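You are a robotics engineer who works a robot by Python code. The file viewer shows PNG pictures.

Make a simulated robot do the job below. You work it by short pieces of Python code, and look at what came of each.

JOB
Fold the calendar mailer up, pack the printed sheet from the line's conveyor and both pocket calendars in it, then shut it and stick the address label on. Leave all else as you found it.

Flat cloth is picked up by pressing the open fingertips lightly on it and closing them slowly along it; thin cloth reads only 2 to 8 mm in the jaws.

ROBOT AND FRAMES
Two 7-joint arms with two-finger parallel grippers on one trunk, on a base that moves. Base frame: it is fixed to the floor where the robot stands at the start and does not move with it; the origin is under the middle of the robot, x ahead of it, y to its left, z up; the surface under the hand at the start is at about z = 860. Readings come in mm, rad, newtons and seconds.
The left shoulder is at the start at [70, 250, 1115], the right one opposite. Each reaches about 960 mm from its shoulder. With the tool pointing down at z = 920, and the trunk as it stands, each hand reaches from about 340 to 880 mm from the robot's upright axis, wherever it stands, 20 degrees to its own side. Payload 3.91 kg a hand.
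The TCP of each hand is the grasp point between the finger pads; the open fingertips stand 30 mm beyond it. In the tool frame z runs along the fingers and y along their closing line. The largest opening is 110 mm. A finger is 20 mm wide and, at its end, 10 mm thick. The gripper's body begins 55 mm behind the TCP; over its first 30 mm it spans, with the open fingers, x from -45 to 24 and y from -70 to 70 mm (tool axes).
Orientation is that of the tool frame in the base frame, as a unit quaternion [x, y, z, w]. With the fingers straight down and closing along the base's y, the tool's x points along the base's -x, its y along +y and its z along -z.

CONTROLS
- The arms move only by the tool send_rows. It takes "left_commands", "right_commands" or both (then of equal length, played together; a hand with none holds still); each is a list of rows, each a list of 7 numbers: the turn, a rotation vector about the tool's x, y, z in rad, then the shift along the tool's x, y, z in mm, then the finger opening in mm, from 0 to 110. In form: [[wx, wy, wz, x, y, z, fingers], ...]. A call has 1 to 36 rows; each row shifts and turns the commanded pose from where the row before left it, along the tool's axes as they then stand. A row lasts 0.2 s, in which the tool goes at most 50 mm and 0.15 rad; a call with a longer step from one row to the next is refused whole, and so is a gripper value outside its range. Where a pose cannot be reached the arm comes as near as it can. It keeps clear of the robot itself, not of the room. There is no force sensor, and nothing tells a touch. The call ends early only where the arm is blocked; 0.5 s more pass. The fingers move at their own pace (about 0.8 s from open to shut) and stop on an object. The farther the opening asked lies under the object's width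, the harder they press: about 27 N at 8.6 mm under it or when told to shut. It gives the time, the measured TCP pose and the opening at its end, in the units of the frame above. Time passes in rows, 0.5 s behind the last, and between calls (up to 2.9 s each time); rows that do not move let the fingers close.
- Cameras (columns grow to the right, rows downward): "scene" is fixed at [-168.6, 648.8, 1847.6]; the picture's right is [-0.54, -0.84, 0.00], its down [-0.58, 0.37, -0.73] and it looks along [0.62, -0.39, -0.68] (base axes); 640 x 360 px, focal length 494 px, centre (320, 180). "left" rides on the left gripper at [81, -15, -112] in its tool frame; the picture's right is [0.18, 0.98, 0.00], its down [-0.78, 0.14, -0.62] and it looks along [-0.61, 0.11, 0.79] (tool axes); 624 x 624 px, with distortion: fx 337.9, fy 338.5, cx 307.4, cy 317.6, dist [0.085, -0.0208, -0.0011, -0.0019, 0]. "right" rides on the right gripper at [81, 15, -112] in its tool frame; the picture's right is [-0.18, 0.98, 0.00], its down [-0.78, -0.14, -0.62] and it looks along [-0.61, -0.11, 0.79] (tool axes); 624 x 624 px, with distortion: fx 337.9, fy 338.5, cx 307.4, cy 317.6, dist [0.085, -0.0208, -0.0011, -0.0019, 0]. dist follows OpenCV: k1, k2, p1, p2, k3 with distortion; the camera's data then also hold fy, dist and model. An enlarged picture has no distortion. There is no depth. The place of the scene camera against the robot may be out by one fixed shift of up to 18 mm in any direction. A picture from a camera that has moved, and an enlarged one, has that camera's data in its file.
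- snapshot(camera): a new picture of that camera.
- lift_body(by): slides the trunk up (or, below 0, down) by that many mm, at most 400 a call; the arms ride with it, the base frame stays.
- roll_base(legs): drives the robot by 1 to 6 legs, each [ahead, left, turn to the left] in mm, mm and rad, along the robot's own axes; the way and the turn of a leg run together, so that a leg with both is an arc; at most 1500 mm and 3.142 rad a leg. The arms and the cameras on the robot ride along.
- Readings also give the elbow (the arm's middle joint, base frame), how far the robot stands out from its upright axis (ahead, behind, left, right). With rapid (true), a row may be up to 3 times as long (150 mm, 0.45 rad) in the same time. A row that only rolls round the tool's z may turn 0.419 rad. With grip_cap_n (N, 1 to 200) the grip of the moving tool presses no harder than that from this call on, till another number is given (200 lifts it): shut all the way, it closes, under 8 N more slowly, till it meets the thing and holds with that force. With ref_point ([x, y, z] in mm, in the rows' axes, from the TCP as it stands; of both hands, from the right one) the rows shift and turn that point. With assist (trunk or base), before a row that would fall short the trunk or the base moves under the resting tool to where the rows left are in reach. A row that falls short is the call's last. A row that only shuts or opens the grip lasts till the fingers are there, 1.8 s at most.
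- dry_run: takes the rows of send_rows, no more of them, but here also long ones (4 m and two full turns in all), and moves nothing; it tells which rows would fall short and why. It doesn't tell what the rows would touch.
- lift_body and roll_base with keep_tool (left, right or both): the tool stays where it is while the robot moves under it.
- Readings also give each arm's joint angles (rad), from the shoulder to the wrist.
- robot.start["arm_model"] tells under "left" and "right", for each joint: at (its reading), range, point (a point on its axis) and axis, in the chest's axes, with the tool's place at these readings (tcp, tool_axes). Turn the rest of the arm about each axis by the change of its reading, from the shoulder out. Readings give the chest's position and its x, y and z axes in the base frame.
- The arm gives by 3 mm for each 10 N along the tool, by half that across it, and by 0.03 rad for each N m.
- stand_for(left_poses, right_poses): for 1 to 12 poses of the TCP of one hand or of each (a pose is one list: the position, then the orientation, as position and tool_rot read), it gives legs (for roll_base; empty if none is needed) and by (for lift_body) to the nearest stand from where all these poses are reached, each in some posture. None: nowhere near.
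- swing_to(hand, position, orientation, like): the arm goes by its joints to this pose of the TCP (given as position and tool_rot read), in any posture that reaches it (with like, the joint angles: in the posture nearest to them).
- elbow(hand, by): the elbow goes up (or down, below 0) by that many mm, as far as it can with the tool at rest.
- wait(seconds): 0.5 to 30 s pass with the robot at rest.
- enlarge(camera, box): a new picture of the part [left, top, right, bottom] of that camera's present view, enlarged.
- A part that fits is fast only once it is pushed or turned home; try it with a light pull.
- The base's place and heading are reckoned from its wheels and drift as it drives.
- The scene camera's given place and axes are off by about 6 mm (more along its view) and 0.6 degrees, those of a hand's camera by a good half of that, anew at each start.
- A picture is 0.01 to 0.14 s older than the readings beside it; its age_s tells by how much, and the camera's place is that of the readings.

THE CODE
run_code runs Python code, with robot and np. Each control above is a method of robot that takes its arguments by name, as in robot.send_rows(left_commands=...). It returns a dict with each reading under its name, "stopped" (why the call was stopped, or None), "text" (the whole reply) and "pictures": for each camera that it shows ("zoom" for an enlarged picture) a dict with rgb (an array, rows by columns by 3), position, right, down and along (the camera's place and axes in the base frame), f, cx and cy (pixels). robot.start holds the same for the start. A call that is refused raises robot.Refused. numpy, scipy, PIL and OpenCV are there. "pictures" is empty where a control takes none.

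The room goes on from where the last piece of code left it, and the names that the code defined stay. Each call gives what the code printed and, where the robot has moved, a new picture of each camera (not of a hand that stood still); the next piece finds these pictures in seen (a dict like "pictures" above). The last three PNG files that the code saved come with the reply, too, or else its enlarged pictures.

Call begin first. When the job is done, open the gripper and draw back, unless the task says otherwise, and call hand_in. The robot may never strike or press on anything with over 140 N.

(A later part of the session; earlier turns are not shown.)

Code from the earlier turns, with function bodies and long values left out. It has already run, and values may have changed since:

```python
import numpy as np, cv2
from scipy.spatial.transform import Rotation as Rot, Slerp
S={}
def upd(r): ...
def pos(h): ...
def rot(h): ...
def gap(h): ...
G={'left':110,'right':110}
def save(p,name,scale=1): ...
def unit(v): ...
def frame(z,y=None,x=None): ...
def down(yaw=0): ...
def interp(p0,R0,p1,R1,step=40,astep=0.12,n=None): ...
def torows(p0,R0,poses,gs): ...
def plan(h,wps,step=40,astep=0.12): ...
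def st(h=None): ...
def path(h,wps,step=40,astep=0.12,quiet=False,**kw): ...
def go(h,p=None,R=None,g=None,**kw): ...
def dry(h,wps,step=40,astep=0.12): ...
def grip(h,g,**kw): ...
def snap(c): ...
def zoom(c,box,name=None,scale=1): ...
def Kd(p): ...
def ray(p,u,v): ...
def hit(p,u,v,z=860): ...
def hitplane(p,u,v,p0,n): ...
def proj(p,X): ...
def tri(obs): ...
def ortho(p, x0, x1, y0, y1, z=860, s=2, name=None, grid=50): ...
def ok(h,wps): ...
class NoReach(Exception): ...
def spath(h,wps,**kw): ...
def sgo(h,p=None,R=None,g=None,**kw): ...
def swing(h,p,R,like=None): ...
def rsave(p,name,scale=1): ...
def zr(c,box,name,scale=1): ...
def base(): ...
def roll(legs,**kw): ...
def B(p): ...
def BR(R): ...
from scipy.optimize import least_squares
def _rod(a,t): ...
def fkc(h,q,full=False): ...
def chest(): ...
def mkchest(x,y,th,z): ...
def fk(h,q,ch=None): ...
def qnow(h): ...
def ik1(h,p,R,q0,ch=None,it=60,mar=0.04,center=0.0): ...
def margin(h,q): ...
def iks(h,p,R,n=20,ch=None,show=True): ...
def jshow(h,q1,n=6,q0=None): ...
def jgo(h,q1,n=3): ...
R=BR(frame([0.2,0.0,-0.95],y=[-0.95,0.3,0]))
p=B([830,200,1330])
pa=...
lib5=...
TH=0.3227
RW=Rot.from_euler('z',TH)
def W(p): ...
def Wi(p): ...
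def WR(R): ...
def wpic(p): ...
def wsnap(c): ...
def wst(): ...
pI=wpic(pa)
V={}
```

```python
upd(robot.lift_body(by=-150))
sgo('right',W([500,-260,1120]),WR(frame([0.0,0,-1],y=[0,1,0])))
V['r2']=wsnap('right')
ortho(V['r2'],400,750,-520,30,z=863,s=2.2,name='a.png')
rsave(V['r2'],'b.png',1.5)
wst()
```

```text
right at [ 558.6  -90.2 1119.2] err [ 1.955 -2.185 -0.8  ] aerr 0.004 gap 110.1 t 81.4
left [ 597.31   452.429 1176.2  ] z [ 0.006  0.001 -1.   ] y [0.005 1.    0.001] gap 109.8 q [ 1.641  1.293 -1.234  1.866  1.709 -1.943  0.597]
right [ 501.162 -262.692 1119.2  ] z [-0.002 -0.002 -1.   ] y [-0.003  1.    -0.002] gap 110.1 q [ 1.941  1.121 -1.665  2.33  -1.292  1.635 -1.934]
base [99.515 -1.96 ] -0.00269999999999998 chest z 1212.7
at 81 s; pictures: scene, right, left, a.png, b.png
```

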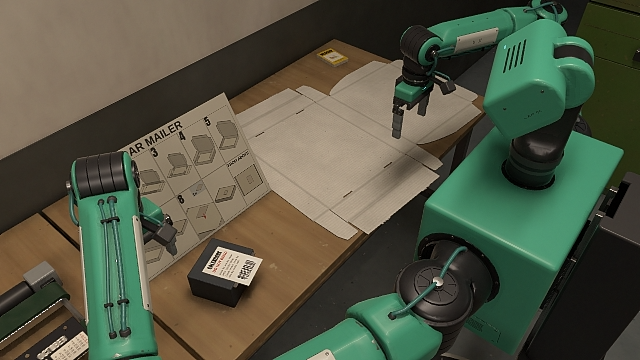

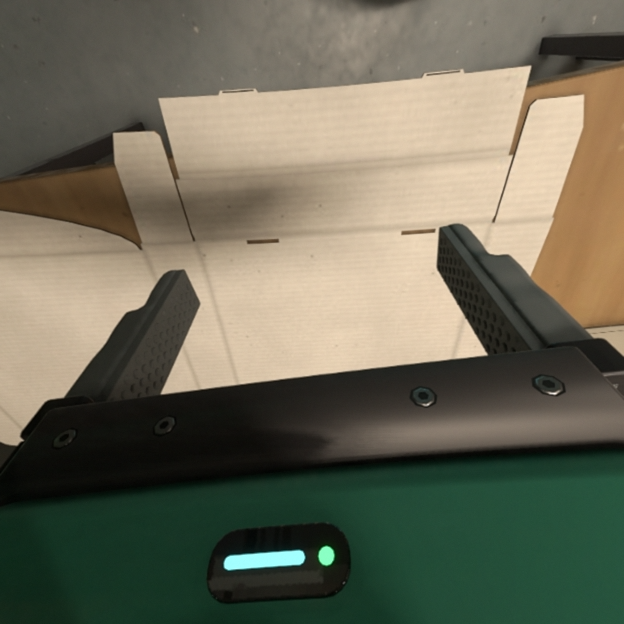

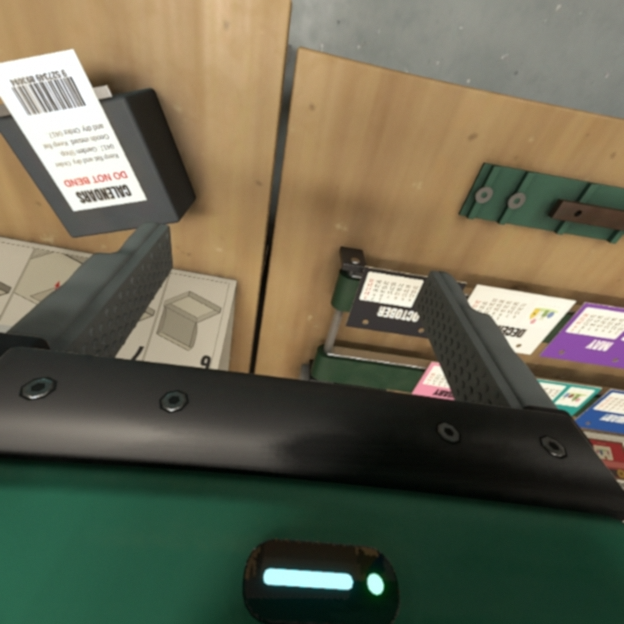

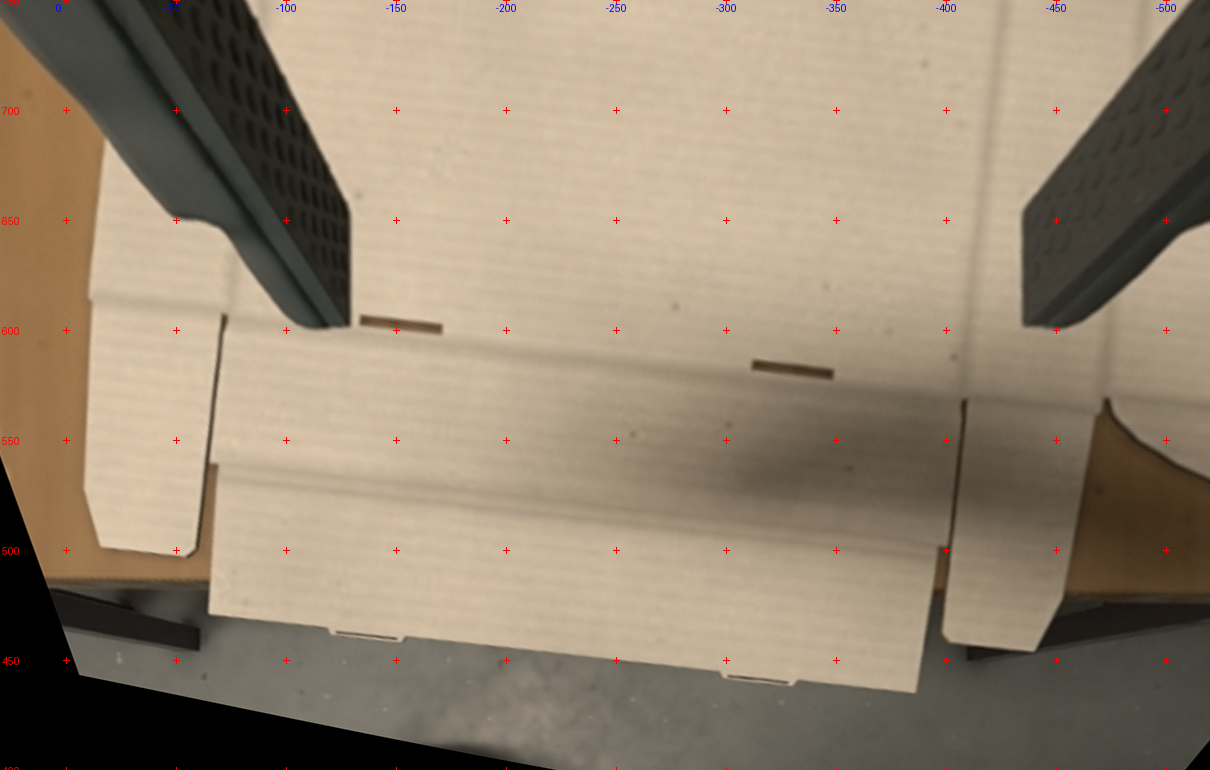

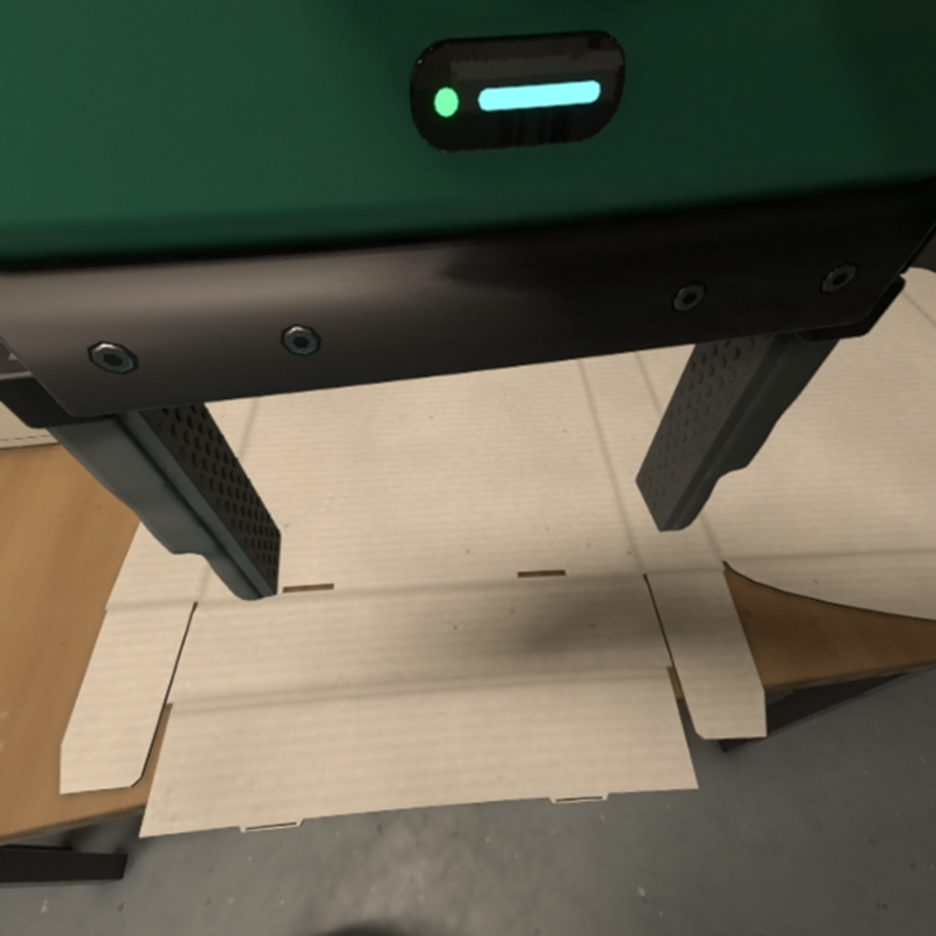

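```python
zr('right',[200,60,280,120],'a.png',1.2)
zr('right',[120,150,300,280],'b.png',1.4)
zr('right',[400,50,600,250],'c.png',1.4)
```

```text
at 81 s; pictures: a.png, b.png, c.png
```

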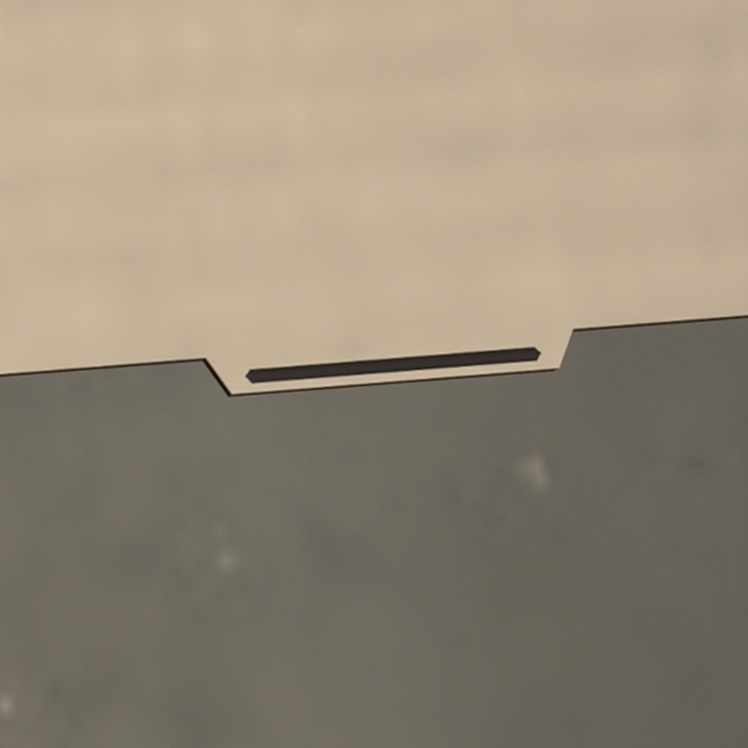

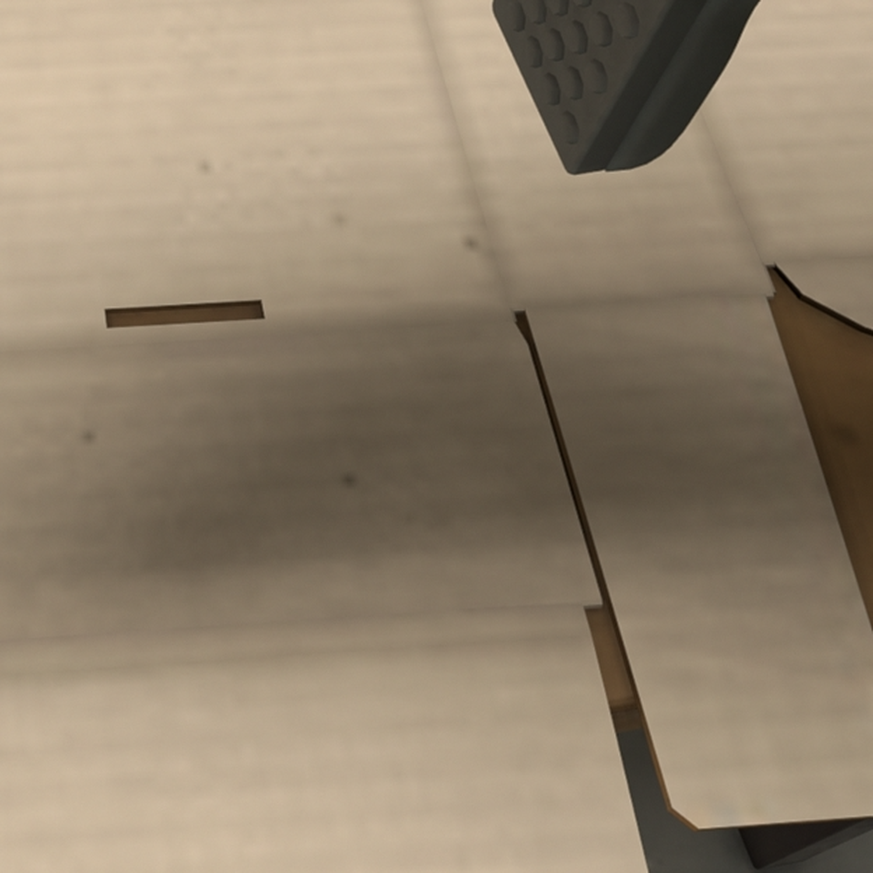

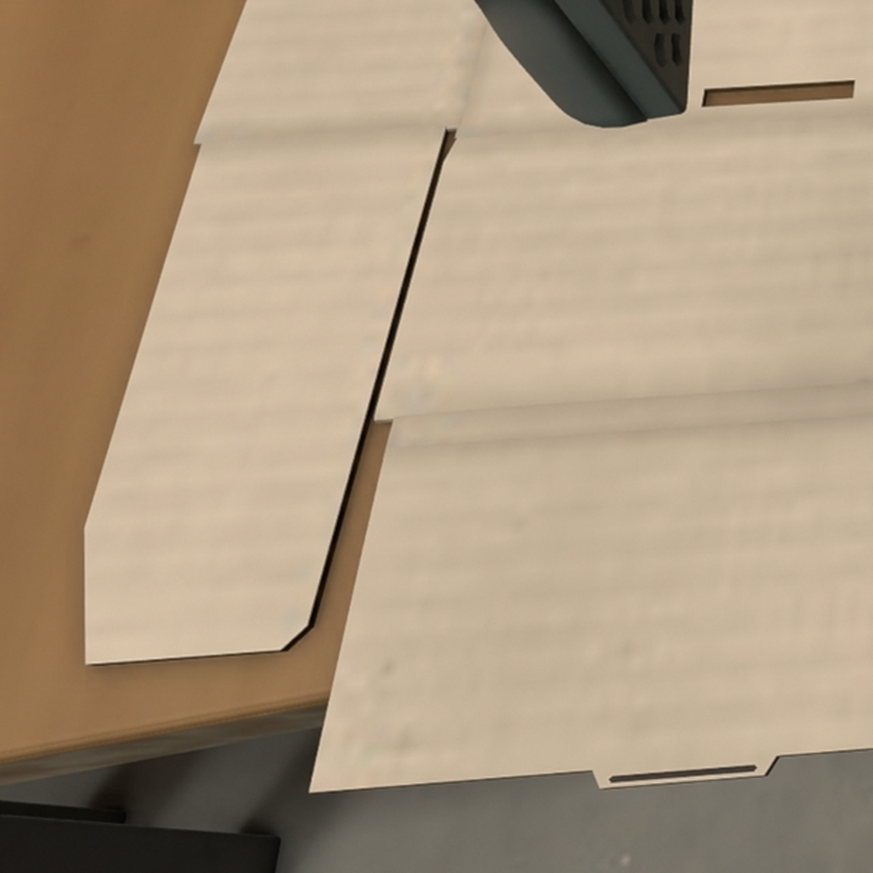

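```python
lib6=r'''
C={}
def sync(*hs):
    for h in (hs or ('left','right')): C[h]=(Wi(pos(h)),RW.inv()*rot(h))
def wp(h): return Wi(pos(h))
def wr(h): return RW.inv()*rot(h)
def wplan(h,wps,step=40,astep=0.12):
    p0,R0=C[h]; poses=[];gs=[]; g=G[h]
    for w in wps:
        p=np.array(w[0],float) if w[0] is not None else p0
        R=w[1] if len(w)>1 and w[1] is not None else R0
        if len(w)>2 and w[2] is not None: g=w[2]
        seg=interp(p0,R0,p,R,step,astep)
        poses+=seg; gs+=[g]*len(seg); p0,R0=p,R
    return poses,gs
def wcheck(h,wps):
    p0,R0=C[h]; poses=[]
    for w in wps:
        p=np.array(w[0],float) if w[0] is not None else p0
        R=w[1] if len(w)>1 and w[1] is not None else R0
        poses.append((p,R)); p0,R0=p,R
    if len(poses)>36: poses=[poses[int(i)] for i in np.linspace(0,len(poses)-1,36).round()]
    r=robot.dry_run(**{h+'_commands':torows(*C[h],poses,[G[h]]*len(poses))})
    if 'every row is in reach' in r['text']: return True
    print('DRY:',r['text']); return False
def run(L=None,R=None,step=40,astep=0.12,check=True,quiet=False,**kw):
    D={h:w for h,w in (('left',L),('right',R)) if w is not None}
    if check:
        for h in D:
            if not wcheck(h,D[h]): raise NoReach()
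    PL={h:wplan(h,D[h],step,astep) for h in D}
    n=max(len(PL[h][0]) for h in D)
    for h in D:
        ps,gs=PL[h]; k=n-len(ps); ps+= [ps[-1]]*k; gs+=[gs[-1]]*k
    for i in range(0,n,36):
        a={h+'_commands':torows(*C[h],PL[h][0][i:i+36],PL[h][1][i:i+36]) for h in D}
        r=upd(robot.send_rows(**a,**kw))
        for h in D: C[h]=PL[h][0][i:i+36][-1]; G[h]=PL[h][1][i:i+36][-1]
        odd=[l for l in r['text'].split('\n') if any(s in l for s in ('short','block','commanded','backed'))]
        if r.get('stopped') or odd:
            print('!!',odd); sync(*D); raise NoReach()
    if not quiet:
        for h in D: rep(h)
    return r
def rep(h):
    print(h,np.round(wp(h),1),'err',np.round(wp(h)-C[h][0],1),'aerr',np.round((wr(h)*C[h][1].inv()).as_rotvec(),3),'gap',gap(h),'t',S['clock'])
def mp(h,wps,**kw): return run(**{('L' if h=='left' else 'R'):wps},**kw)
def mv(h,p=None,R=None,g=None,**kw): return mp(h,[(p,R,g)],**kw)
def rel(h,d,**kw): return mv(h,C[h][0]+np.array(d,float),**kw)
def fine(h,p=None,R=None,g=None,**kw):
    # free-air move, then one correction from the measured pose
    p=C[h][0] if p is None else np.array(p,float); R=R or C[h][1]
    mv(h,p,R,g,quiet=True,**kw); sync(h)
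    if np.linalg.norm(wp(h)-p)>1.2 or (wr(h).inv()*R).magnitude()>0.008: mv(h,p,R,quiet=True,check=False)
    else: C[h]=(p,R)
    rep(h)
def wroll(u,v,th=0.0,**kw):
    b=base(); t=W([u,v,0]); d=Rot.from_euler('z',-b[2]).apply(t-np.array([b[0],b[1],0])); dth=(TH+th-b[2]+np.pi)%(2*np.pi)-np.pi
    legs=[]
    if np.hypot(d[0],d[1])>3: legs.append([d[0],d[1],0])
    if abs(dth)>0.005: legs.append([0,0,dth])
    if legs: r=upd(robot.roll_base(legs=[[float(x) for x in l] for l in legs],**kw))
    sync(); b=base(); print('base W',Wi([b[0],b[1],0])[:2],round(b[2]-TH,3))
def lift(by,**kw):
    upd(robot.lift_body(by=float(by),**kw)); sync(); print('chest z',S['chest position'][2])
'''
open('lib6.py','w').write(lib6); exec(lib6)
sync()
wroll(80,-250)
wst()
CAL={'left':[],'right':[]}
def calview(h,p,R):
    mv(h,p,R,quiet=True); sync(h); q=wsnap(h); CAL[h].append((q,wp(h),wr(h))); return q
for p,R in [([600,-330,1150],down(0)),([640,-400,1120],down(35)),([750,-420,1130],down(60)),([640,-180,1120],down(-35)),([560,-280,1050],frame([0.3,0,-1],y=[0,1,0])),([760,-280,1200],frame([-0.25,0,-1],y=[0,1,0]))]:
    try: calview('right',p,R)
    except NoReach: pass
mv('right',[560,-600,1150],down(0))
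im=np.concatenate([np.concatenate([c[0]['rgb'][:400] for c in CAL['right'][i:i+3]]+[np.zeros((400,624,3),np.uint8)]*(3-len(CAL['right'][i:i+3])),1) for i in (0,3)],0); save(im,'a.png',0.7)
```

```text
base W [  79.07  -252.931] -0.006
left [ 577.115  199.055 1176.4  ] z [ 0.004 -0.001 -1.   ] y [ 0.008  1.    -0.001] gap 109.8 q [ 1.639  1.295 -1.234  1.866  1.709 -1.943  0.597]
right [ 479.64  -514.674 1118.9  ] z [-0.001 -0.006 -1.   ] y [ 0.003  1.    -0.006] gap 110.1 q [ 1.941  1.121 -1.665  2.33  -1.292  1.635 -1.936]
base [  79.07  -252.931] -0.005699999999999983 chest z 1212.7
DRY: right hand would fall short: row 1 (row 1: joint 7 at its end (1 is at the shoulder); short by 47.0 mm and 0.175 rad; another posture of the arm reaches the last pose; with assist the robot looks for a place from which the rows are in reach)
right [ 557.1 -597.6 1149.4] err [-2.9  2.4 -0.6] aerr [-0.004 -0.001 -0.001] gap 110.1 t 96.8
at 97 s; pictures: scene, right, left, a.png
```

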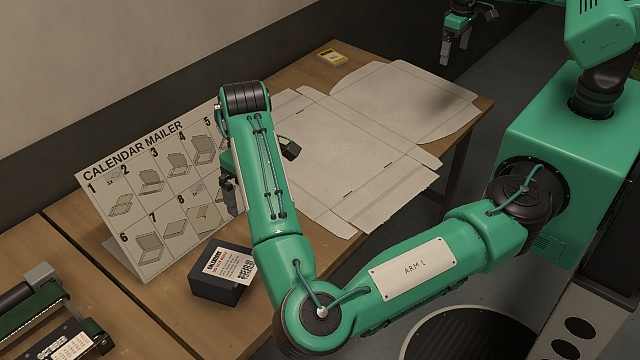

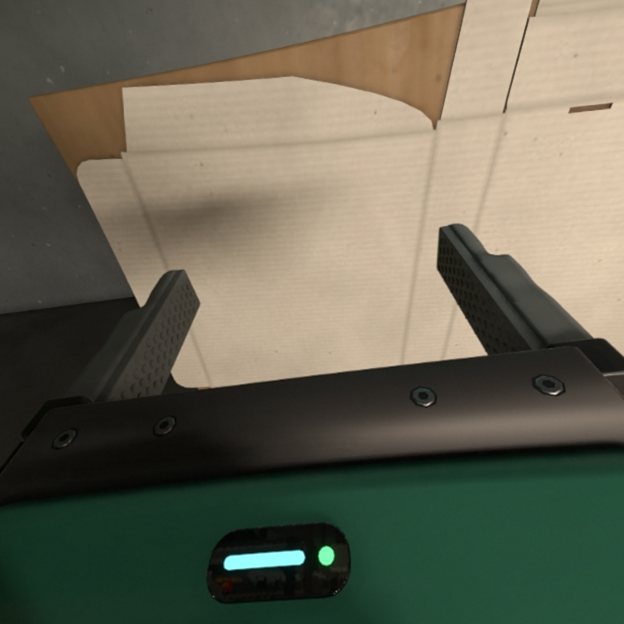

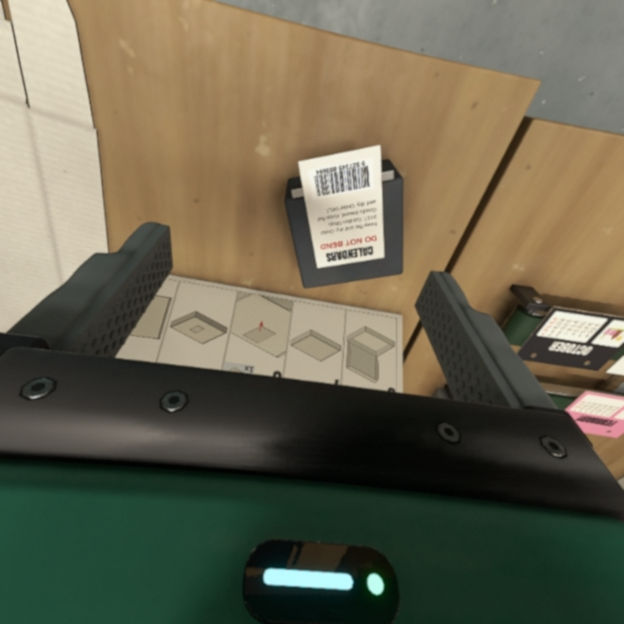

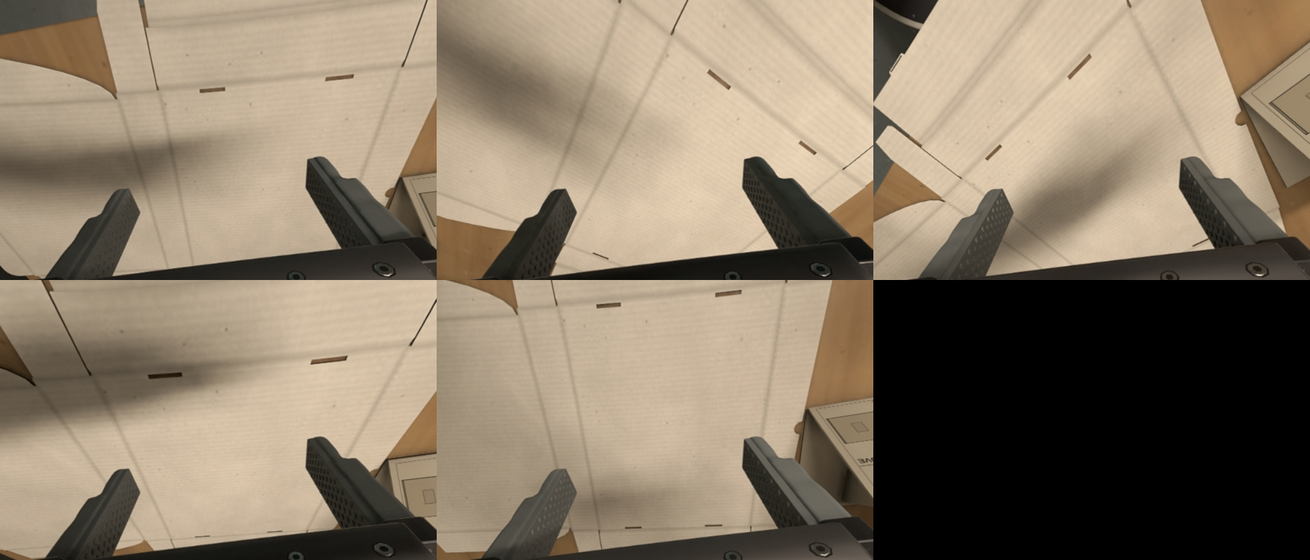

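```python
for p,R in [([600,-200,1150],down(0)),([640,-150,1120],down(-35)),([700,-150,1180],down(-70)),([640,-320,1120],down(25)),([560,-240,1050],frame([0.3,0,-1],y=[0,1,0])),([740,-240,1200],frame([-0.2,0,-1],y=[0,1,0]))]:
    try: calview('left',p,R)
    except NoReach: pass
SL=np.array([[602,-152.5,861],[582,-329,861],[985,-196,861],[965,-372,861.]])
def findslot(q,X,win=16):
    u,v=proj(q,X)[0]
    if not(25<u<600 and 12<v<385): return None
    g=q['rgb'][:,:,2].astype(float)
    x0,y0=int(max(u-40,0)),int(max(v-30,0)); sub=g[y0:y0+60,x0:x0+80]
    bg=cv2.medianBlur(sub.astype(np.uint8),21).astype(float)
    d=np.clip(1-sub/np.maximum(bg,1),0,1); m=(d>0.22).astype(np.uint8)
    n,lab,stt,cen=cv2.connectedComponentsWithStats(m)
    best=None
    for i in range(1,n):
        if stt[i,4]<10 or stt[i,0]==0 or stt[i,1]==0 or stt[i,0]+stt[i,2]>=sub.shape[1] or stt[i,1]+stt[i,3]>=sub.shape[0]: continue
        dd=np.hypot(cen[i][0]+x0-u,cen[i][1]+y0-v)
        if dd<10 and bg[int(cen[i][1]),int(cen[i][0])]>110 and (best is None or dd<best[0]): best=(dd,cen[i]+[x0,y0])
    return None if best is None else best[1]
OB=[]
for h in CAL:
    for k,(q,p,R) in enumerate(CAL[h]):
        for j in range(4):
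            uv=findslot(q,SL[j])
            if uv is not None: OB.append((h,k,j,uv))
print(len(OB))
def corr(q,x):
    M=np.stack([q['right'],q['down'],q['along']],1); M2=M@Rot.from_rotvec(x[3:6]).as_matrix()
    r=dict(q); r['position']=np.array(q['position'])+M@x[:3]; r['right'],r['down'],r['along']=M2.T; return r
def res(x):
    P=x[12:].reshape(4,3); out=[]
    for h,k,j,uv in OB:
        out+=list(proj(corr(CAL[h][k][0],x[:6] if h=='left' else x[6:12]),P[j])[0]-uv)
    out+=list(x[0:3]/3)+list(x[3:6]/0.006)+list(x[6:9]/3)+list(x[9:12]/0.006)+list((P[:,2]-P[:,2].mean())*3)
    return np.array(out)
x0=np.r_[np.zeros(12),SL.ravel()]; print('rms0',np.sqrt((res(x0)[:2*len(OB)]**2).mean()))
f=least_squares(res,x0,loss='soft_l1',x_scale=np.r_[[1]*3,[.003]*3,[1]*3,[.003]*3,[1]*12]); print('rms',np.sqrt((res(f.x)[:2*len(OB)]**2).mean())); print(f.x[:12].round(4)); print(f.x[12:].reshape(4,3))
for o,r in zip(OB,res(f.x)[:2*len(OB)].reshape(-1,2)): print(o[:3],r.round(1),end='; ')
```

```text
28
rms0 3.5677223331762398
rms 1.4642264962513756
[ 1.653  2.889  4.314  0.001 -0.     0.004 -2.333  2.482  0.51  -0.003 -0.001  0.   ]
[[ 601.385 -156.813  866.096]
 [ 581.775 -333.409  866.001]
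 [ 989.225 -200.803  866.061]
 [ 967.73  -377.464  866.146]]
('left', 0, 0) [0.8 0.8]; ('left', 1, 2) [-0.5  0. ]; ('left', 2, 0) [ 0.4 -0.6]; ('left', 2, 1) [-2.1  6.1]; ('left', 2, 2) [-4.1  3.5]; ('left', 2, 3) [ 0.5 -1.1]; ('left', 3, 0) [-0.1  0.2]; ('left', 3, 3) [-5.1 -2.5]; ('left', 4, 2) [ 1.3 -0.9]; ('left', 4, 3) [ 1.3 -0.2]; ('left', 5, 0) [-0.2 -0.4]; ('left', 5, 2) [0.7 0.4]; ('left', 5, 3) [0.8 0.4]; ('right', 0, 0) [-0.4 -0.5]; ('right', 0, 1) [ 0.3 -0.3]; ('right', 1, 0) [-0.6 -0.3]; ('right', 1, 1) [-0.2  0.6]; ('right', 1, 3) [-0.5  0.5]; ('right', 2, 0) [-0.6  0.8]; ('right', 2, 1) [-0.2  0.5]; ('right', 2, 2) [ 0.5 -0.1]; ('right', 3, 0) [-0.1 -0.1]; ('right', 3, 2) [0.1 0.1]; ('right', 3, 3) [-0.2 -0.1]; ('right', 4, 0) [ 1.2 -0.2]; ('right', 4, 1) [ 1.4 -0.3]; ('right', 4, 2) [0.2 0.4]; ('right', 4, 3) [-0.1 -0.5];
at 110 s; pictures: scene, left
```

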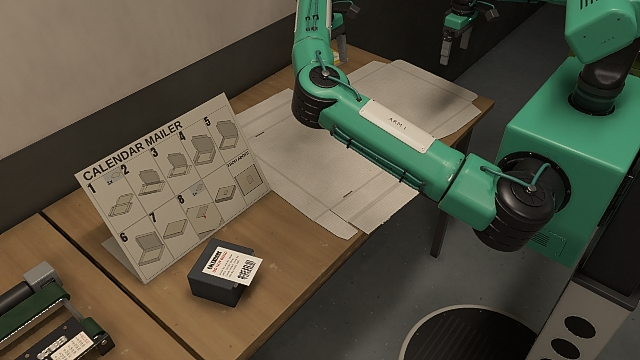

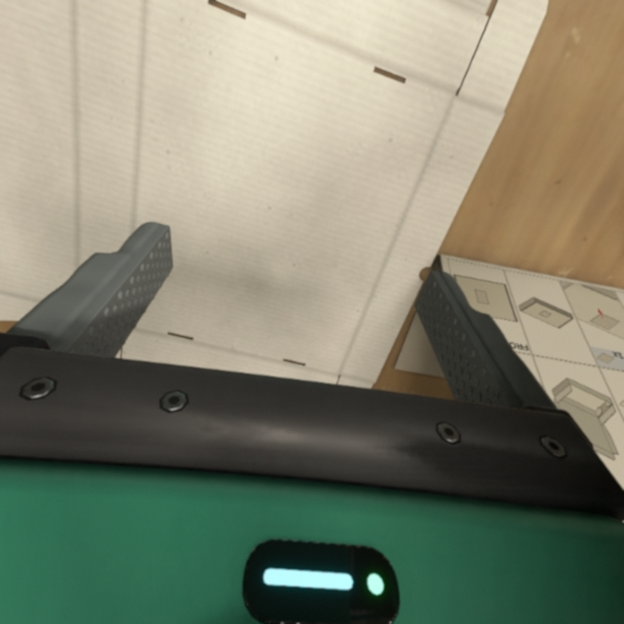

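```python
import inspect
XC=f.x.copy()
def findslot(q,X,gate=16):
    u,v=proj(q,X)[0]
    if not(25<u<600 and 14<v<385): return None
    g=q['rgb'][:,:,2].astype(float)
    x0,y0=int(max(u-50,0)),int(max(v-40,0)); sub=g[y0:y0+80,x0:x0+100]
    bg=cv2.medianBlur(sub.astype(np.uint8),31).astype(float)
    d=np.clip(1-sub/np.maximum(bg,1),0,1); m=(d>0.22).astype(np.uint8)
    n,lab,stt,cen=cv2.connectedComponentsWithStats(m)
    best=None
    for i in range(1,n):
        if stt[i,4]<10 or stt[i,0]==0 or stt[i,1]==0 or stt[i,0]+stt[i,2]>=sub.shape[1] or stt[i,1]+stt[i,3]>=sub.shape[0]: continue
        dd=np.hypot(cen[i][0]+x0-u,cen[i][1]+y0-v)
        if dd<gate and bg[int(cen[i][1]),int(cen[i][0])]>90 and (best is None or dd<best[0]): best=(dd,cen[i]+[x0,y0])
    return None if best is None else best[1]
OB=[]; ims=[]
for h in CAL:
    for k,(q,p,R) in enumerate(CAL[h]):
        qc=corr(q,XC[:6] if h=='left' else XC[6:12]); im=q['rgb'].copy()
        for j in range(4):
            uv=findslot(qc,XC[12:].reshape(4,3)[j])
            a=proj(qc,XC[12:].reshape(4,3)[j])[0]; cv2.circle(im,(int(a[0]),int(a[1])),3,(0,0,255),1)
            if uv is not None: OB.append((h,k,j,uv)); cv2.circle(im,(int(uv[0]),int(uv[1])),8,(255,0,0),1)
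        if h=='left': ims.append(im[:400])
save(np.concatenate([np.concatenate(ims[:3],1),np.concatenate(ims[3:6],1)],0),'a.png',0.75)
f=least_squares(res,XC,loss='cauchy',x_scale=np.r_[[1]*3,[.003]*3,[1]*3,[.003]*3,[1]*12]); print(f.x[:12].round(4)); print(f.x[12:].reshape(4,3))
for o,r in zip(OB,res(f.x)[:2*len(OB)].reshape(-1,2)): print(o[:3],r.round(1),end='; ')
```

```text
[ 1.502  2.546  4.934  0.002  0.002 -0.    -2.91   2.662 -0.17  -0.002 -0.001 -0.003]
[[ 600.654 -157.6    866.04 ]
 [ 580.958 -334.905  865.973]
 [ 987.856 -201.304  866.034]
 [ 968.019 -377.677  866.037]]
('left', 0, 0) [0.5 0.5]; ('left', 0, 1) [-0.5  0.5]; ('left', 1, 0) [2.3 0.1]; ('left', 1, 1) [1.6 0.2]; ('left', 1, 2) [ 0.  -0.1]; ('left', 2, 0) [-0.2 -0.3]; ('left', 2, 1) [ -9.5 -10.5]; ('left', 2, 3) [-0.2 -0.2]; ('left', 3, 0) [0.  0.5]; ('left', 3, 1) [0.4 0.4]; ('left', 3, 3) [-6.4 -2.7]; ('left', 4, 0) [ 0. -1.]; ('left', 4, 1) [-0.3  0.1]; ('left', 4, 2) [-0.  -0.8]; ('left', 4, 3) [ 0.3 -0.1]; ('left', 5, 0) [-0.2 -0.5]; ('left', 5, 2) [-0.4  0.2]; ('left', 5, 3) [-0.2  0.5]; ('right', 0, 0) [-0.4 -0.1]; ('right', 0, 1) [-0.2 -0.4]; ('right', 1, 0) [-0.1 -0.4]; ('right', 1, 1) [ 0.1 -0.4]; ('right', 1, 3) [-0.2  0.3]; ('right', 2, 0) [-0.4  1.6]; ('right', 2, 1) [-0.5  1. ]; ('right', 2, 2) [-0.1  0.2]; ('right', 3, 0) [-0.   0.2]; ('right', 3, 2) [0.1 0.1]; ('right', 3, 3) [ 0. -0.]; ('right', 4, 0) [1.5 0.3]; ('right', 4, 1) [ 1.4 -0.3]; ('right', 4, 2) [ 0.4 -0. ]; ('right', 4, 3) [ 0.3 -0.4];
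at 110 s; pictures: a.png
```

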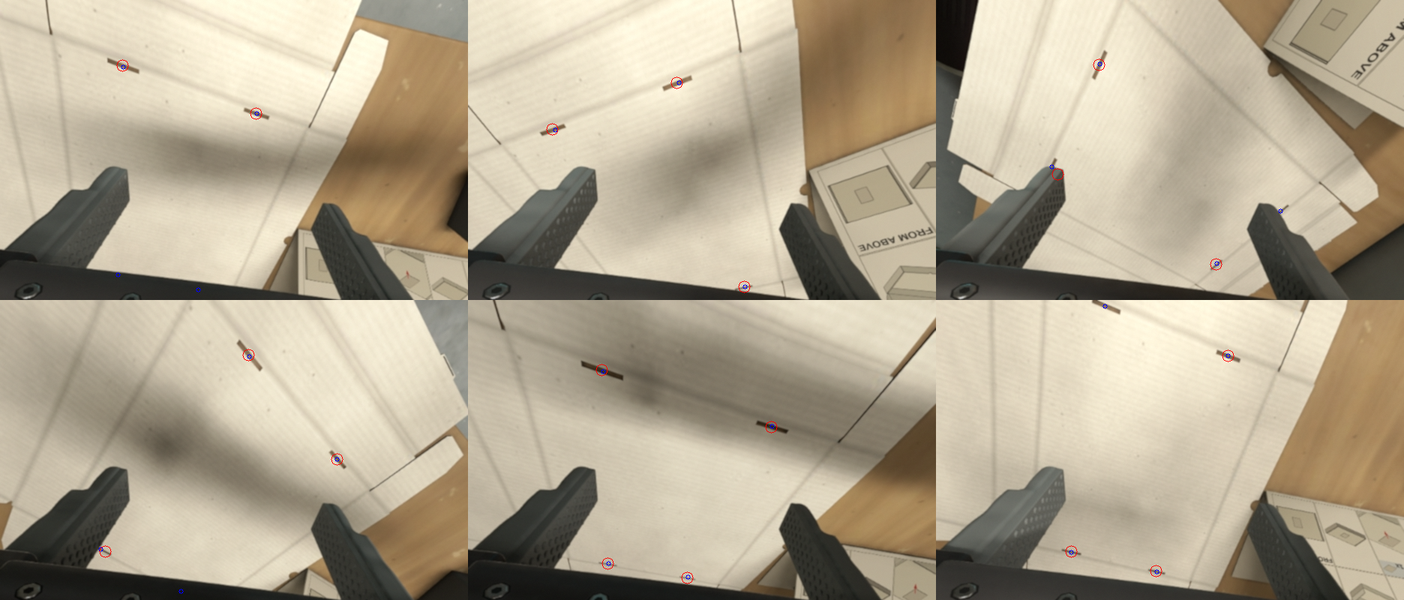

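```python
def touch(h,z0,z1,dz=2):
    out=[]
    for z in np.arange(z0,z1-0.1,-dz):
        p=C[h][0].copy(); p[2]=z; mv(h,p,quiet=True,check=False); e=wp(h)-C[h][0]; out.append((z,round(wp(h)[2],1),round(e[2],1)))
        if e[2]-out[0][2]>2.5: break
    print(h,out)
fine('left',[700,-200,915],down(0),0)
touch('left',903,884)
mv('left',[620,-100,1050],down(0))
fine('right',[700,-350,915],down(0),0)
touch('right',903,884)
rel('right',[0,0,60])
```

```text
left [ 699.  -200.8  914.6] err [-1.  -0.8 -0.4] aerr [-0.001  0.006  0.001] gap 0.0 t 113.5
left [(np.float64(903.0), np.float64(903.8), np.float64(0.8)), (np.float64(901.0), np.float64(902.1), np.float64(1.1)), (np.float64(899.0), np.float64(898.5), np.float64(-0.5)), (np.float64(897.0), np.float64(897.8), np.float64(0.8)), (np.float64(895.0), np.float64(894.8), np.float64(-0.2)), (np.float64(893.0), np.float64(895.4), np.float64(2.4)), (np.float64(891.0), np.float64(893.3), np.float64(2.3)), (np.float64(889.0), np.float64(893.3), np.float64(4.3))]
left [ 616.7 -102.  1050.2] err [-3.3 -2.   0.2] aerr [0.    0.    0.001] gap 0.0 t 120.3
right [ 700.9 -349.7  914.6] err [ 0.9  0.3 -0.4] aerr [ 0.002 -0.    -0.003] gap 0.0 t 124.3
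right [(np.float64(903.0), np.float64(901.3), np.float64(-1.7)), (np.float64(901.0), np.float64(899.7), np.float64(-1.3)), (np.float64(899.0), np.float64(896.6), np.float64(-2.4)), (np.float64(897.0), np.float64(894.2), np.float64(-2.8)), (np.float64(895.0), np.float64(893.2), np.float64(-1.8)), (np.float64(893.0), np.float64(893.0), np.float64(0.0)), (np.float64(891.0), np.float64(893.0), np.float64(2.0))]
right [ 701.1 -348.6  949.5] err [ 1.1  1.4 -1.5] aerr [-0.001  0.004 -0.005] gap 0.0 t 129.3
at 129 s; pictures: scene, right, left
```

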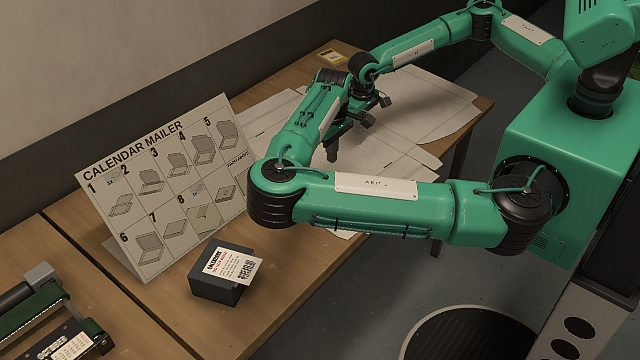

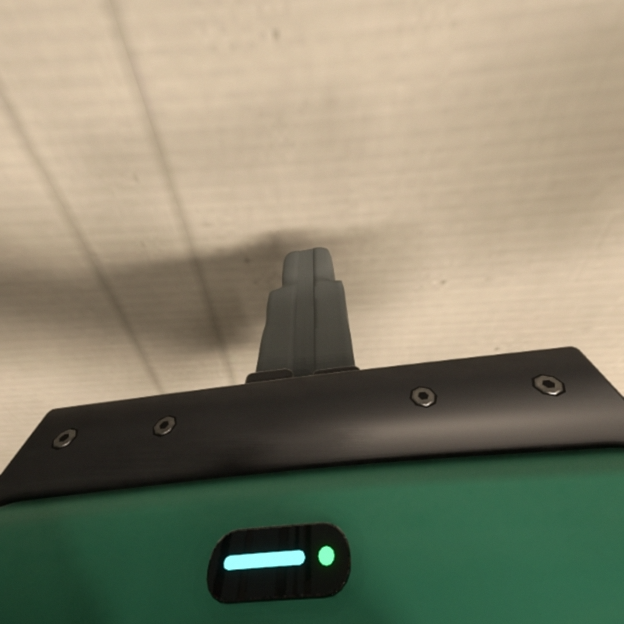

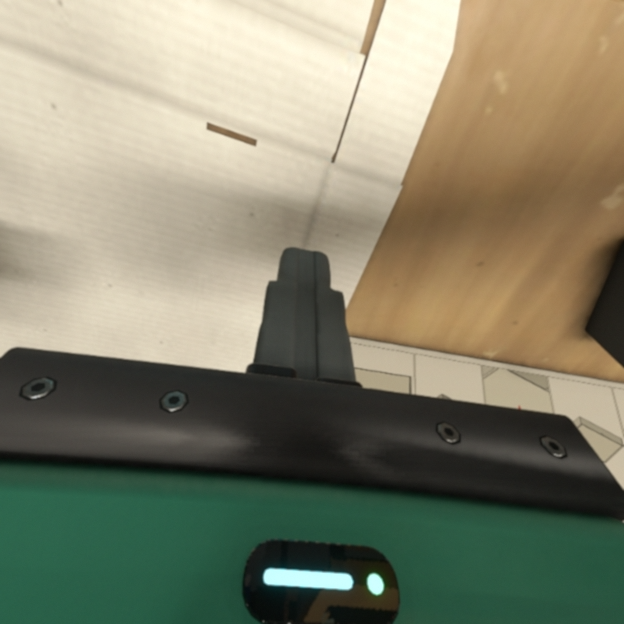

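```python
OB=[o for o in OB if o[:3] not in (('left',2,1),('left',3,3))]
def res2(x): return np.r_[res(x),(x[14::3]-862.5)*3]
f=least_squares(res2,f.x,loss='cauchy',x_scale=np.r_[[1]*3,[.003]*3,[1]*3,[.003]*3,[1]*12]); print(f.x[:12].round(4)); print(f.x[12:].reshape(4,3))
print('rms',np.sqrt((res(f.x)[:2*len(OB)]**2).mean()))
XC={'left':f.x[:6].copy(),'right':f.x[6:12].copy()}
SLW=f.x[12:].reshape(4,3).copy()
def wsnap(c):
    q=wpic(snap(c))
    return corr(q,XC[c]) if c in XC else q
mv('right',[560,-560,1200],down(0)); mv('left',[540,-60,1200],down(0)); sync()
a=wsnap('right'); b=wsnap('left')
ortho(a,420,760,-920,-350,z=862,s=2,name='a.png')
ortho(b,420,900,-250,350,z=862,s=2,name='b.png')
```

```text
[ 1.78  -0.034  7.999  0.001  0.001 -0.001 -2.468 -0.672  2.911 -0.005 -0.002 -0.003]
[[ 600.87  -157.944  862.563]
 [ 581.24  -334.718  862.521]
 [ 987.751 -201.403  862.539]
 [ 968.082 -377.784  862.545]]
rms 0.7378668659493717
right [ 560.  -560.4 1199.8] err [-0.  -0.4 -0.2] aerr [-0.001  0.004 -0.005] gap 0.0 t 132.1
left [ 536.6  -60.1 1200.7] err [-3.4 -0.1  0.7] aerr [-0.002  0.002  0.001] gap 0.0 t 133.7
at 134 s; pictures: scene, right, left, a.png, b.png
```

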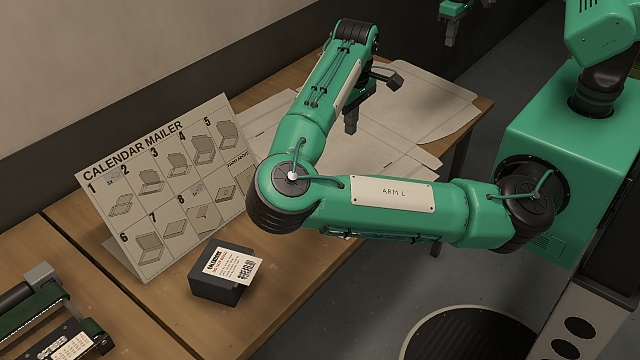

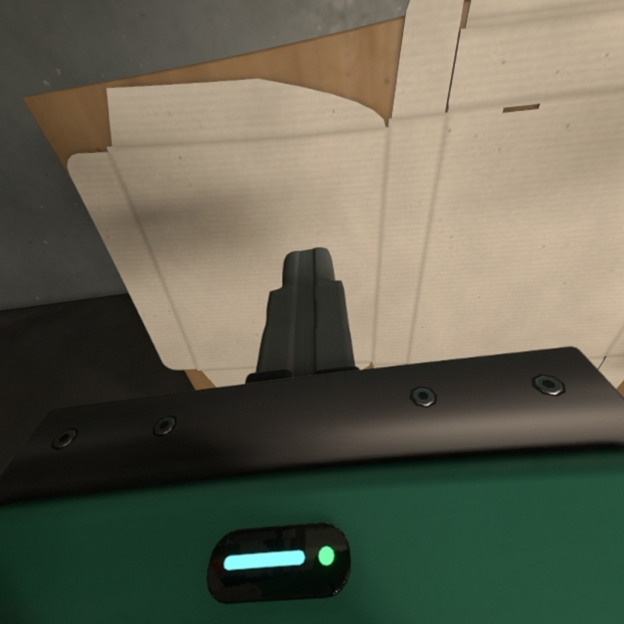

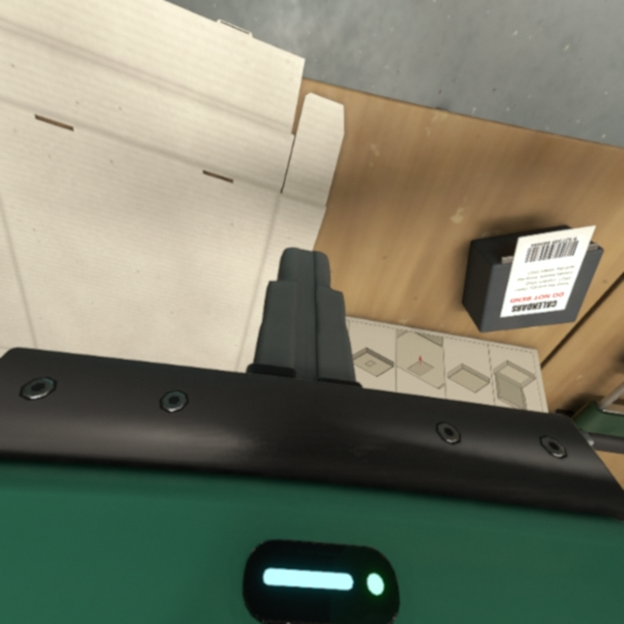

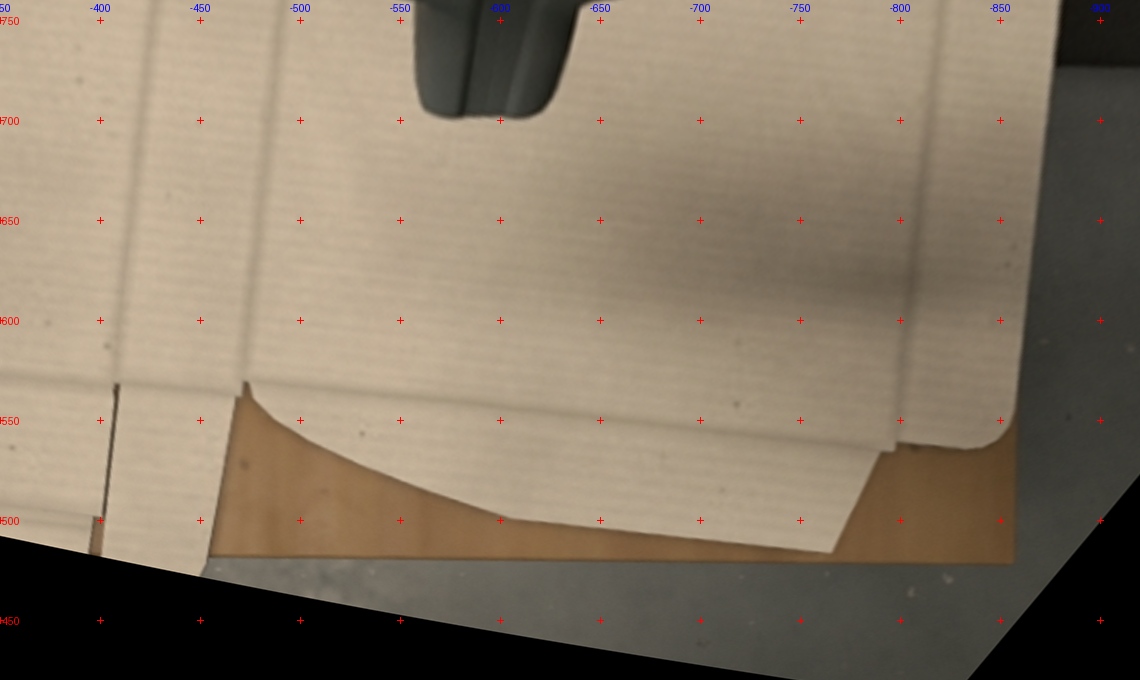

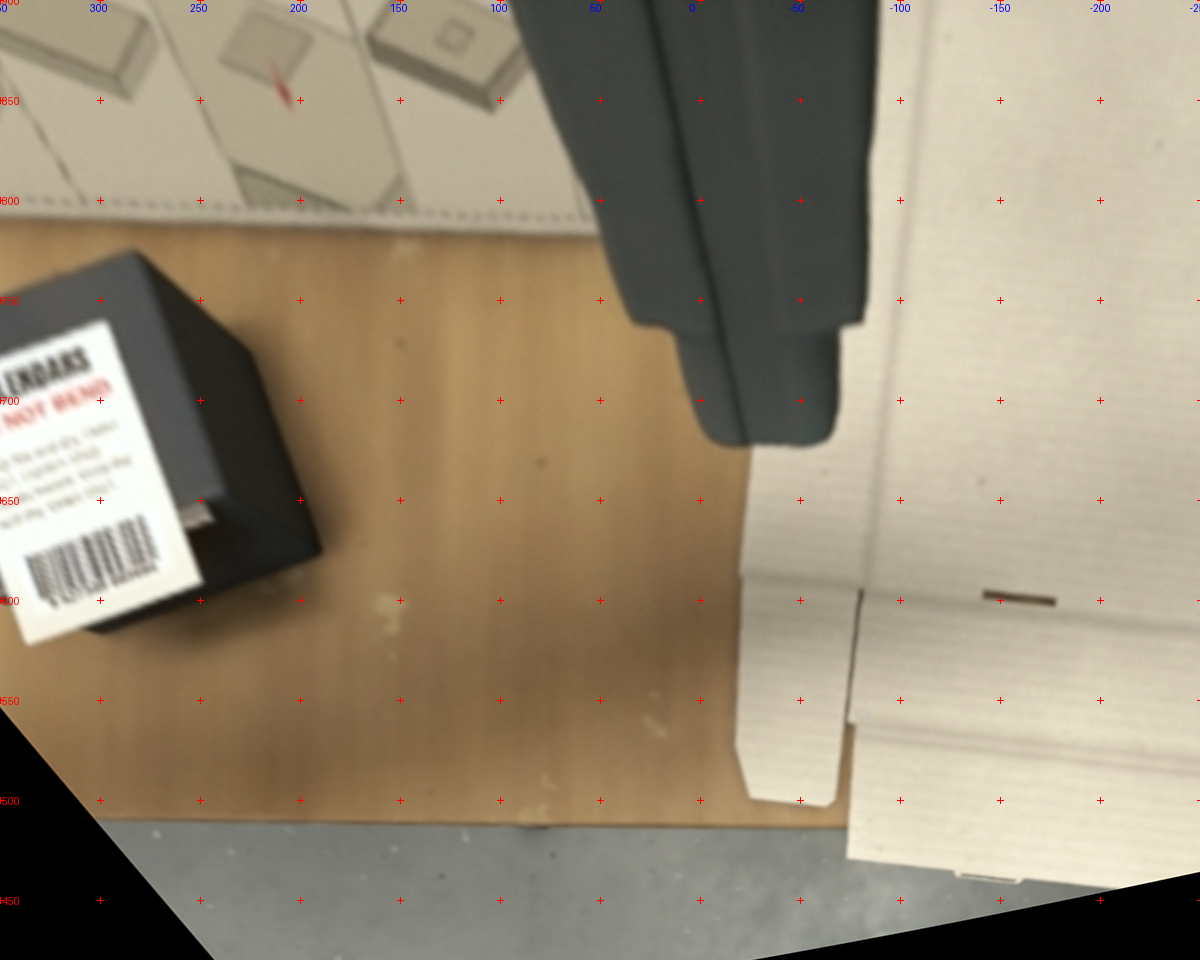

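```python
for h in ['left','right']:
    q=wpic(CAL[h][0][0]) if False else CAL[h][0][0]; p,R=CAL[h][0][1:]
    pts=np.array([[10,55,30],[-10,55,30],[10,-55,30],[-10,-55,30.]])
    print(h,proj(q,R.apply(pts)+p).round(1).tolist(),proj(corr(q,XC[h]),R.apply(pts)+p).round(1).tolist())
dR=Rot.from_euler('z',0.62,degrees=True)
print(dR.apply([[486,-70,0],[478.5,-857.5,0],[491,300,0]]))
SLW=dR.apply(SLW); TH=0.3227-np.radians(0.62); RW=Rot.from_euler('z',TH); sync()
BOX={'c':np.r_[SLW[:,:2].mean(0),0],'yaw':np.degrees(np.arctan2(*(SLW[2:]-SLW[:2]).mean(0)[[1,0]]))}
print(BOX)
def BX(a,b,z=862): return BOX['c']+Rot.from_euler('z',BOX['yaw'],degrees=True).apply([a,b,z])
def BD(v): return Rot.from_euler('z',BOX['yaw'],degrees=True).apply(np.array(v,float))
def BRo(R): return Rot.from_euler('z',BOX['yaw'],degrees=True)*R
def wch(u,v,th,z):
    t=W([u,v,0]); return mkchest(t[0]+8,t[1]+3,TH+th,z)
def track(h,poses,q0,ch):
    q=np.array(q0); out=[]
    for p,R in poses:
        q,e,a=ik1(h,W(p),WR(R),q,ch,it=30,center=0.1); out.append((q.copy(),e,a))
    return out
def earpose(side,th,vh,u=448,r=36):
    # side=+1: wall lies toward +v
    d=np.array([0,side*np.cos(np.radians(th)),np.sin(np.radians(th))])
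    return np.array([u,vh,862])+r*d, frame([1,0,0],x=d)
for ub,zc in [(-100,1050),(-200,1050),(-200,1150),(-100,1150),(-250,1000)]:
    ch=wch(ub,-290,0,zc); print('stand',ub,zc)
    for h,side,vh in (('left',1,-125),('right',-1,-455)):
        ps=[earpose(side,t,vh) for t in (0,30,60,90,130)]
        sols=iks(h,W(ps[0][0]),WR(ps[0][1]),n=10,ch=ch,show=False)
        for s in sols[:3]:
            o=track(h,ps,s,ch); print(' ',h,s.round(2),'minmargin %.2f'%min(margin(h,x[0]) for x in o),'err %.1f'%max(x[1] for x in o),'elbow',Wi(fk(h,s,ch)[2][3]).round())
wst()
```

```text
left [[419.7, 270.2], [404.6, 303.7], [184.0, 230.7], [186.1, 270.0]] [[421.3, 268.3], [405.4, 303.5], [172.3, 225.9], [175.4, 267.7]]
right [[426.9, 228.1], [425.0, 268.1], [188.0, 267.7], [203.8, 302.0]] [[436.3, 226.4], [433.5, 267.3], [191.9, 266.3], [207.6, 301.1]]
[[ 486.729  -64.737    0.   ]
 [ 487.751 -852.272    0.   ]
 [ 487.725  305.295    0.   ]]
{'c': array([ 787.339, -259.458,    0.   ]), 'yaw': np.float64(-5.760780936316376)}
stand -100 1050
  left [-0.01  0.32 -0.35  2.32 -0.5  -0.81 -0.89] minmargin 0.15 err 0.0 elbow [-10.  79. 669.]
  left [ 0.57  0.88 -1.11  2.32 -0.64 -1.25 -0.12] minmargin 0.15 err 0.0 elbow [128. 257. 832.]
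  left [ 1.11  0.94 -1.72  2.32  2.56  1.46 -2.96] minmargin 0.04 err 226.7 elbow [201. 269. 938.]
  right [-0.01  0.32 -0.36  2.32 -0.5  -0.81 -0.89] minmargin 0.15 err 0.0 elbow [  -9. -660.  668.]
  right [ 1.13  0.93 -1.73  2.32  2.57  1.47 -2.96] minmargin 0.04 err 225.2 elbow [ 204. -850.  938.]
stand -200 1050
  left [ 0.22  0.3  -0.36  2.06 -0.42 -0.76 -0.89] minmargin 0.42 err 0.0 elbow [-23.  69. 680.]
  left [ 0.76  0.81 -1.14  2.06 -0.53 -1.12 -0.08] minmargin 0.42 err 0.0 elbow [ 80. 236. 848.]
  right [ 0.22  0.3  -0.36  2.06 -0.43 -0.76 -0.89] minmargin 0.42 err 0.0 elbow [ -22. -651.  679.]
stand -200 1150
  left [ 0.28  0.56 -0.71  1.89 -0.81 -0.78 -0.21] minmargin 0.57 err 0.0 elbow [-14. 160. 823.]
  left [ 0.59  0.74 -1.14  1.89 -0.78 -1.02  0.08] minmargin 0.57 err 0.0 elbow [ 52. 217. 902.]
  left [ 0.05  0.1  -0.21  1.89 -0.52 -0.42 -0.98] minmargin 0.57 err 0.0 elbow [-86.  -4. 754.]
  right [ 0.28  0.55 -0.71  1.89 -0.8  -0.79 -0.22] minmargin 0.57 err 0.0 elbow [ -13. -740.  821.]
  right [ 0.05  0.1  -0.22  1.89 -0.53 -0.43 -0.97] minmargin 0.57 err 0.0 elbow [ -86. -577.  753.]
  right [ 0.04 -0.36  0.16  1.89 -2.74  0.39  0.83] minmargin 0.04 err 11.5 elbow [ -91. -402.  776.]
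stand -100 1150
  left [ 0.05  0.62 -0.68  2.13 -0.92 -0.86 -0.22] minmargin 0.32 err 0.0 elbow [  7. 180. 819.]
  left [-0.21  0.1  -0.21  2.13 -0.58 -0.42 -0.98] minmargin 0.32 err 0.0 elbow [-87.  -5. 757.]
  left [ 0.39  0.83 -1.12  2.13 -0.89 -1.14  0.05] minmargin 0.32 err 0.0 elbow [ 92. 241. 893.]
  right [ 0.05  0.61 -0.68  2.13 -0.91 -0.86 -0.22] minmargin 0.32 err 0.0 elbow [   8. -761.  817.]
  right [-0.21  0.1  -0.21  2.13 -0.58 -0.42 -0.97] minmargin 0.32 err 0.0 elbow [ -86. -577.  756.]
  right [-0.23 -0.36  0.09  2.13 -2.68  0.38  0.81] minmargin 0.04 err 10.8 elbow [ -92. -401.  781.]
stand -250 1000
  left [ 0.42  0.32 -0.39  1.97 -0.32 -0.84 -0.9 ] minmargin 0.52 err 0.0 elbow [ -4.  78. 660.]
  left [ 0.92  0.78 -1.16  1.97 -0.37 -1.08 -0.12] minmargin 0.52 err 0.0 elbow [ 67. 227. 830.]
  right [ 0.42  0.32 -0.4   1.98 -0.32 -0.84 -0.9 ] minmargin 0.52 err 0.0 elbow [  -2. -659.  659.]
left [ 537.264  -54.276 1200.7  ] z [-0.002 -0.002 -1.   ] y [-0.012  1.    -0.002] gap 0.0 q [ 1.95   0.841 -1.499  2.077  1.967 -1.749  1.286]
right [ 566.581 -554.189 1199.6  ] z [-0.003 -0.004 -1.   ] y [-0.003  1.    -0.004] gap 0.0 q [ 2.063  1.07  -1.674  2.002 -1.216  1.77  -2.187]
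base [  81.863 -251.87 ] 0.005121041362364853 chest z 1212.8
at 134 s; pictures: none, as the robot has not moved
```

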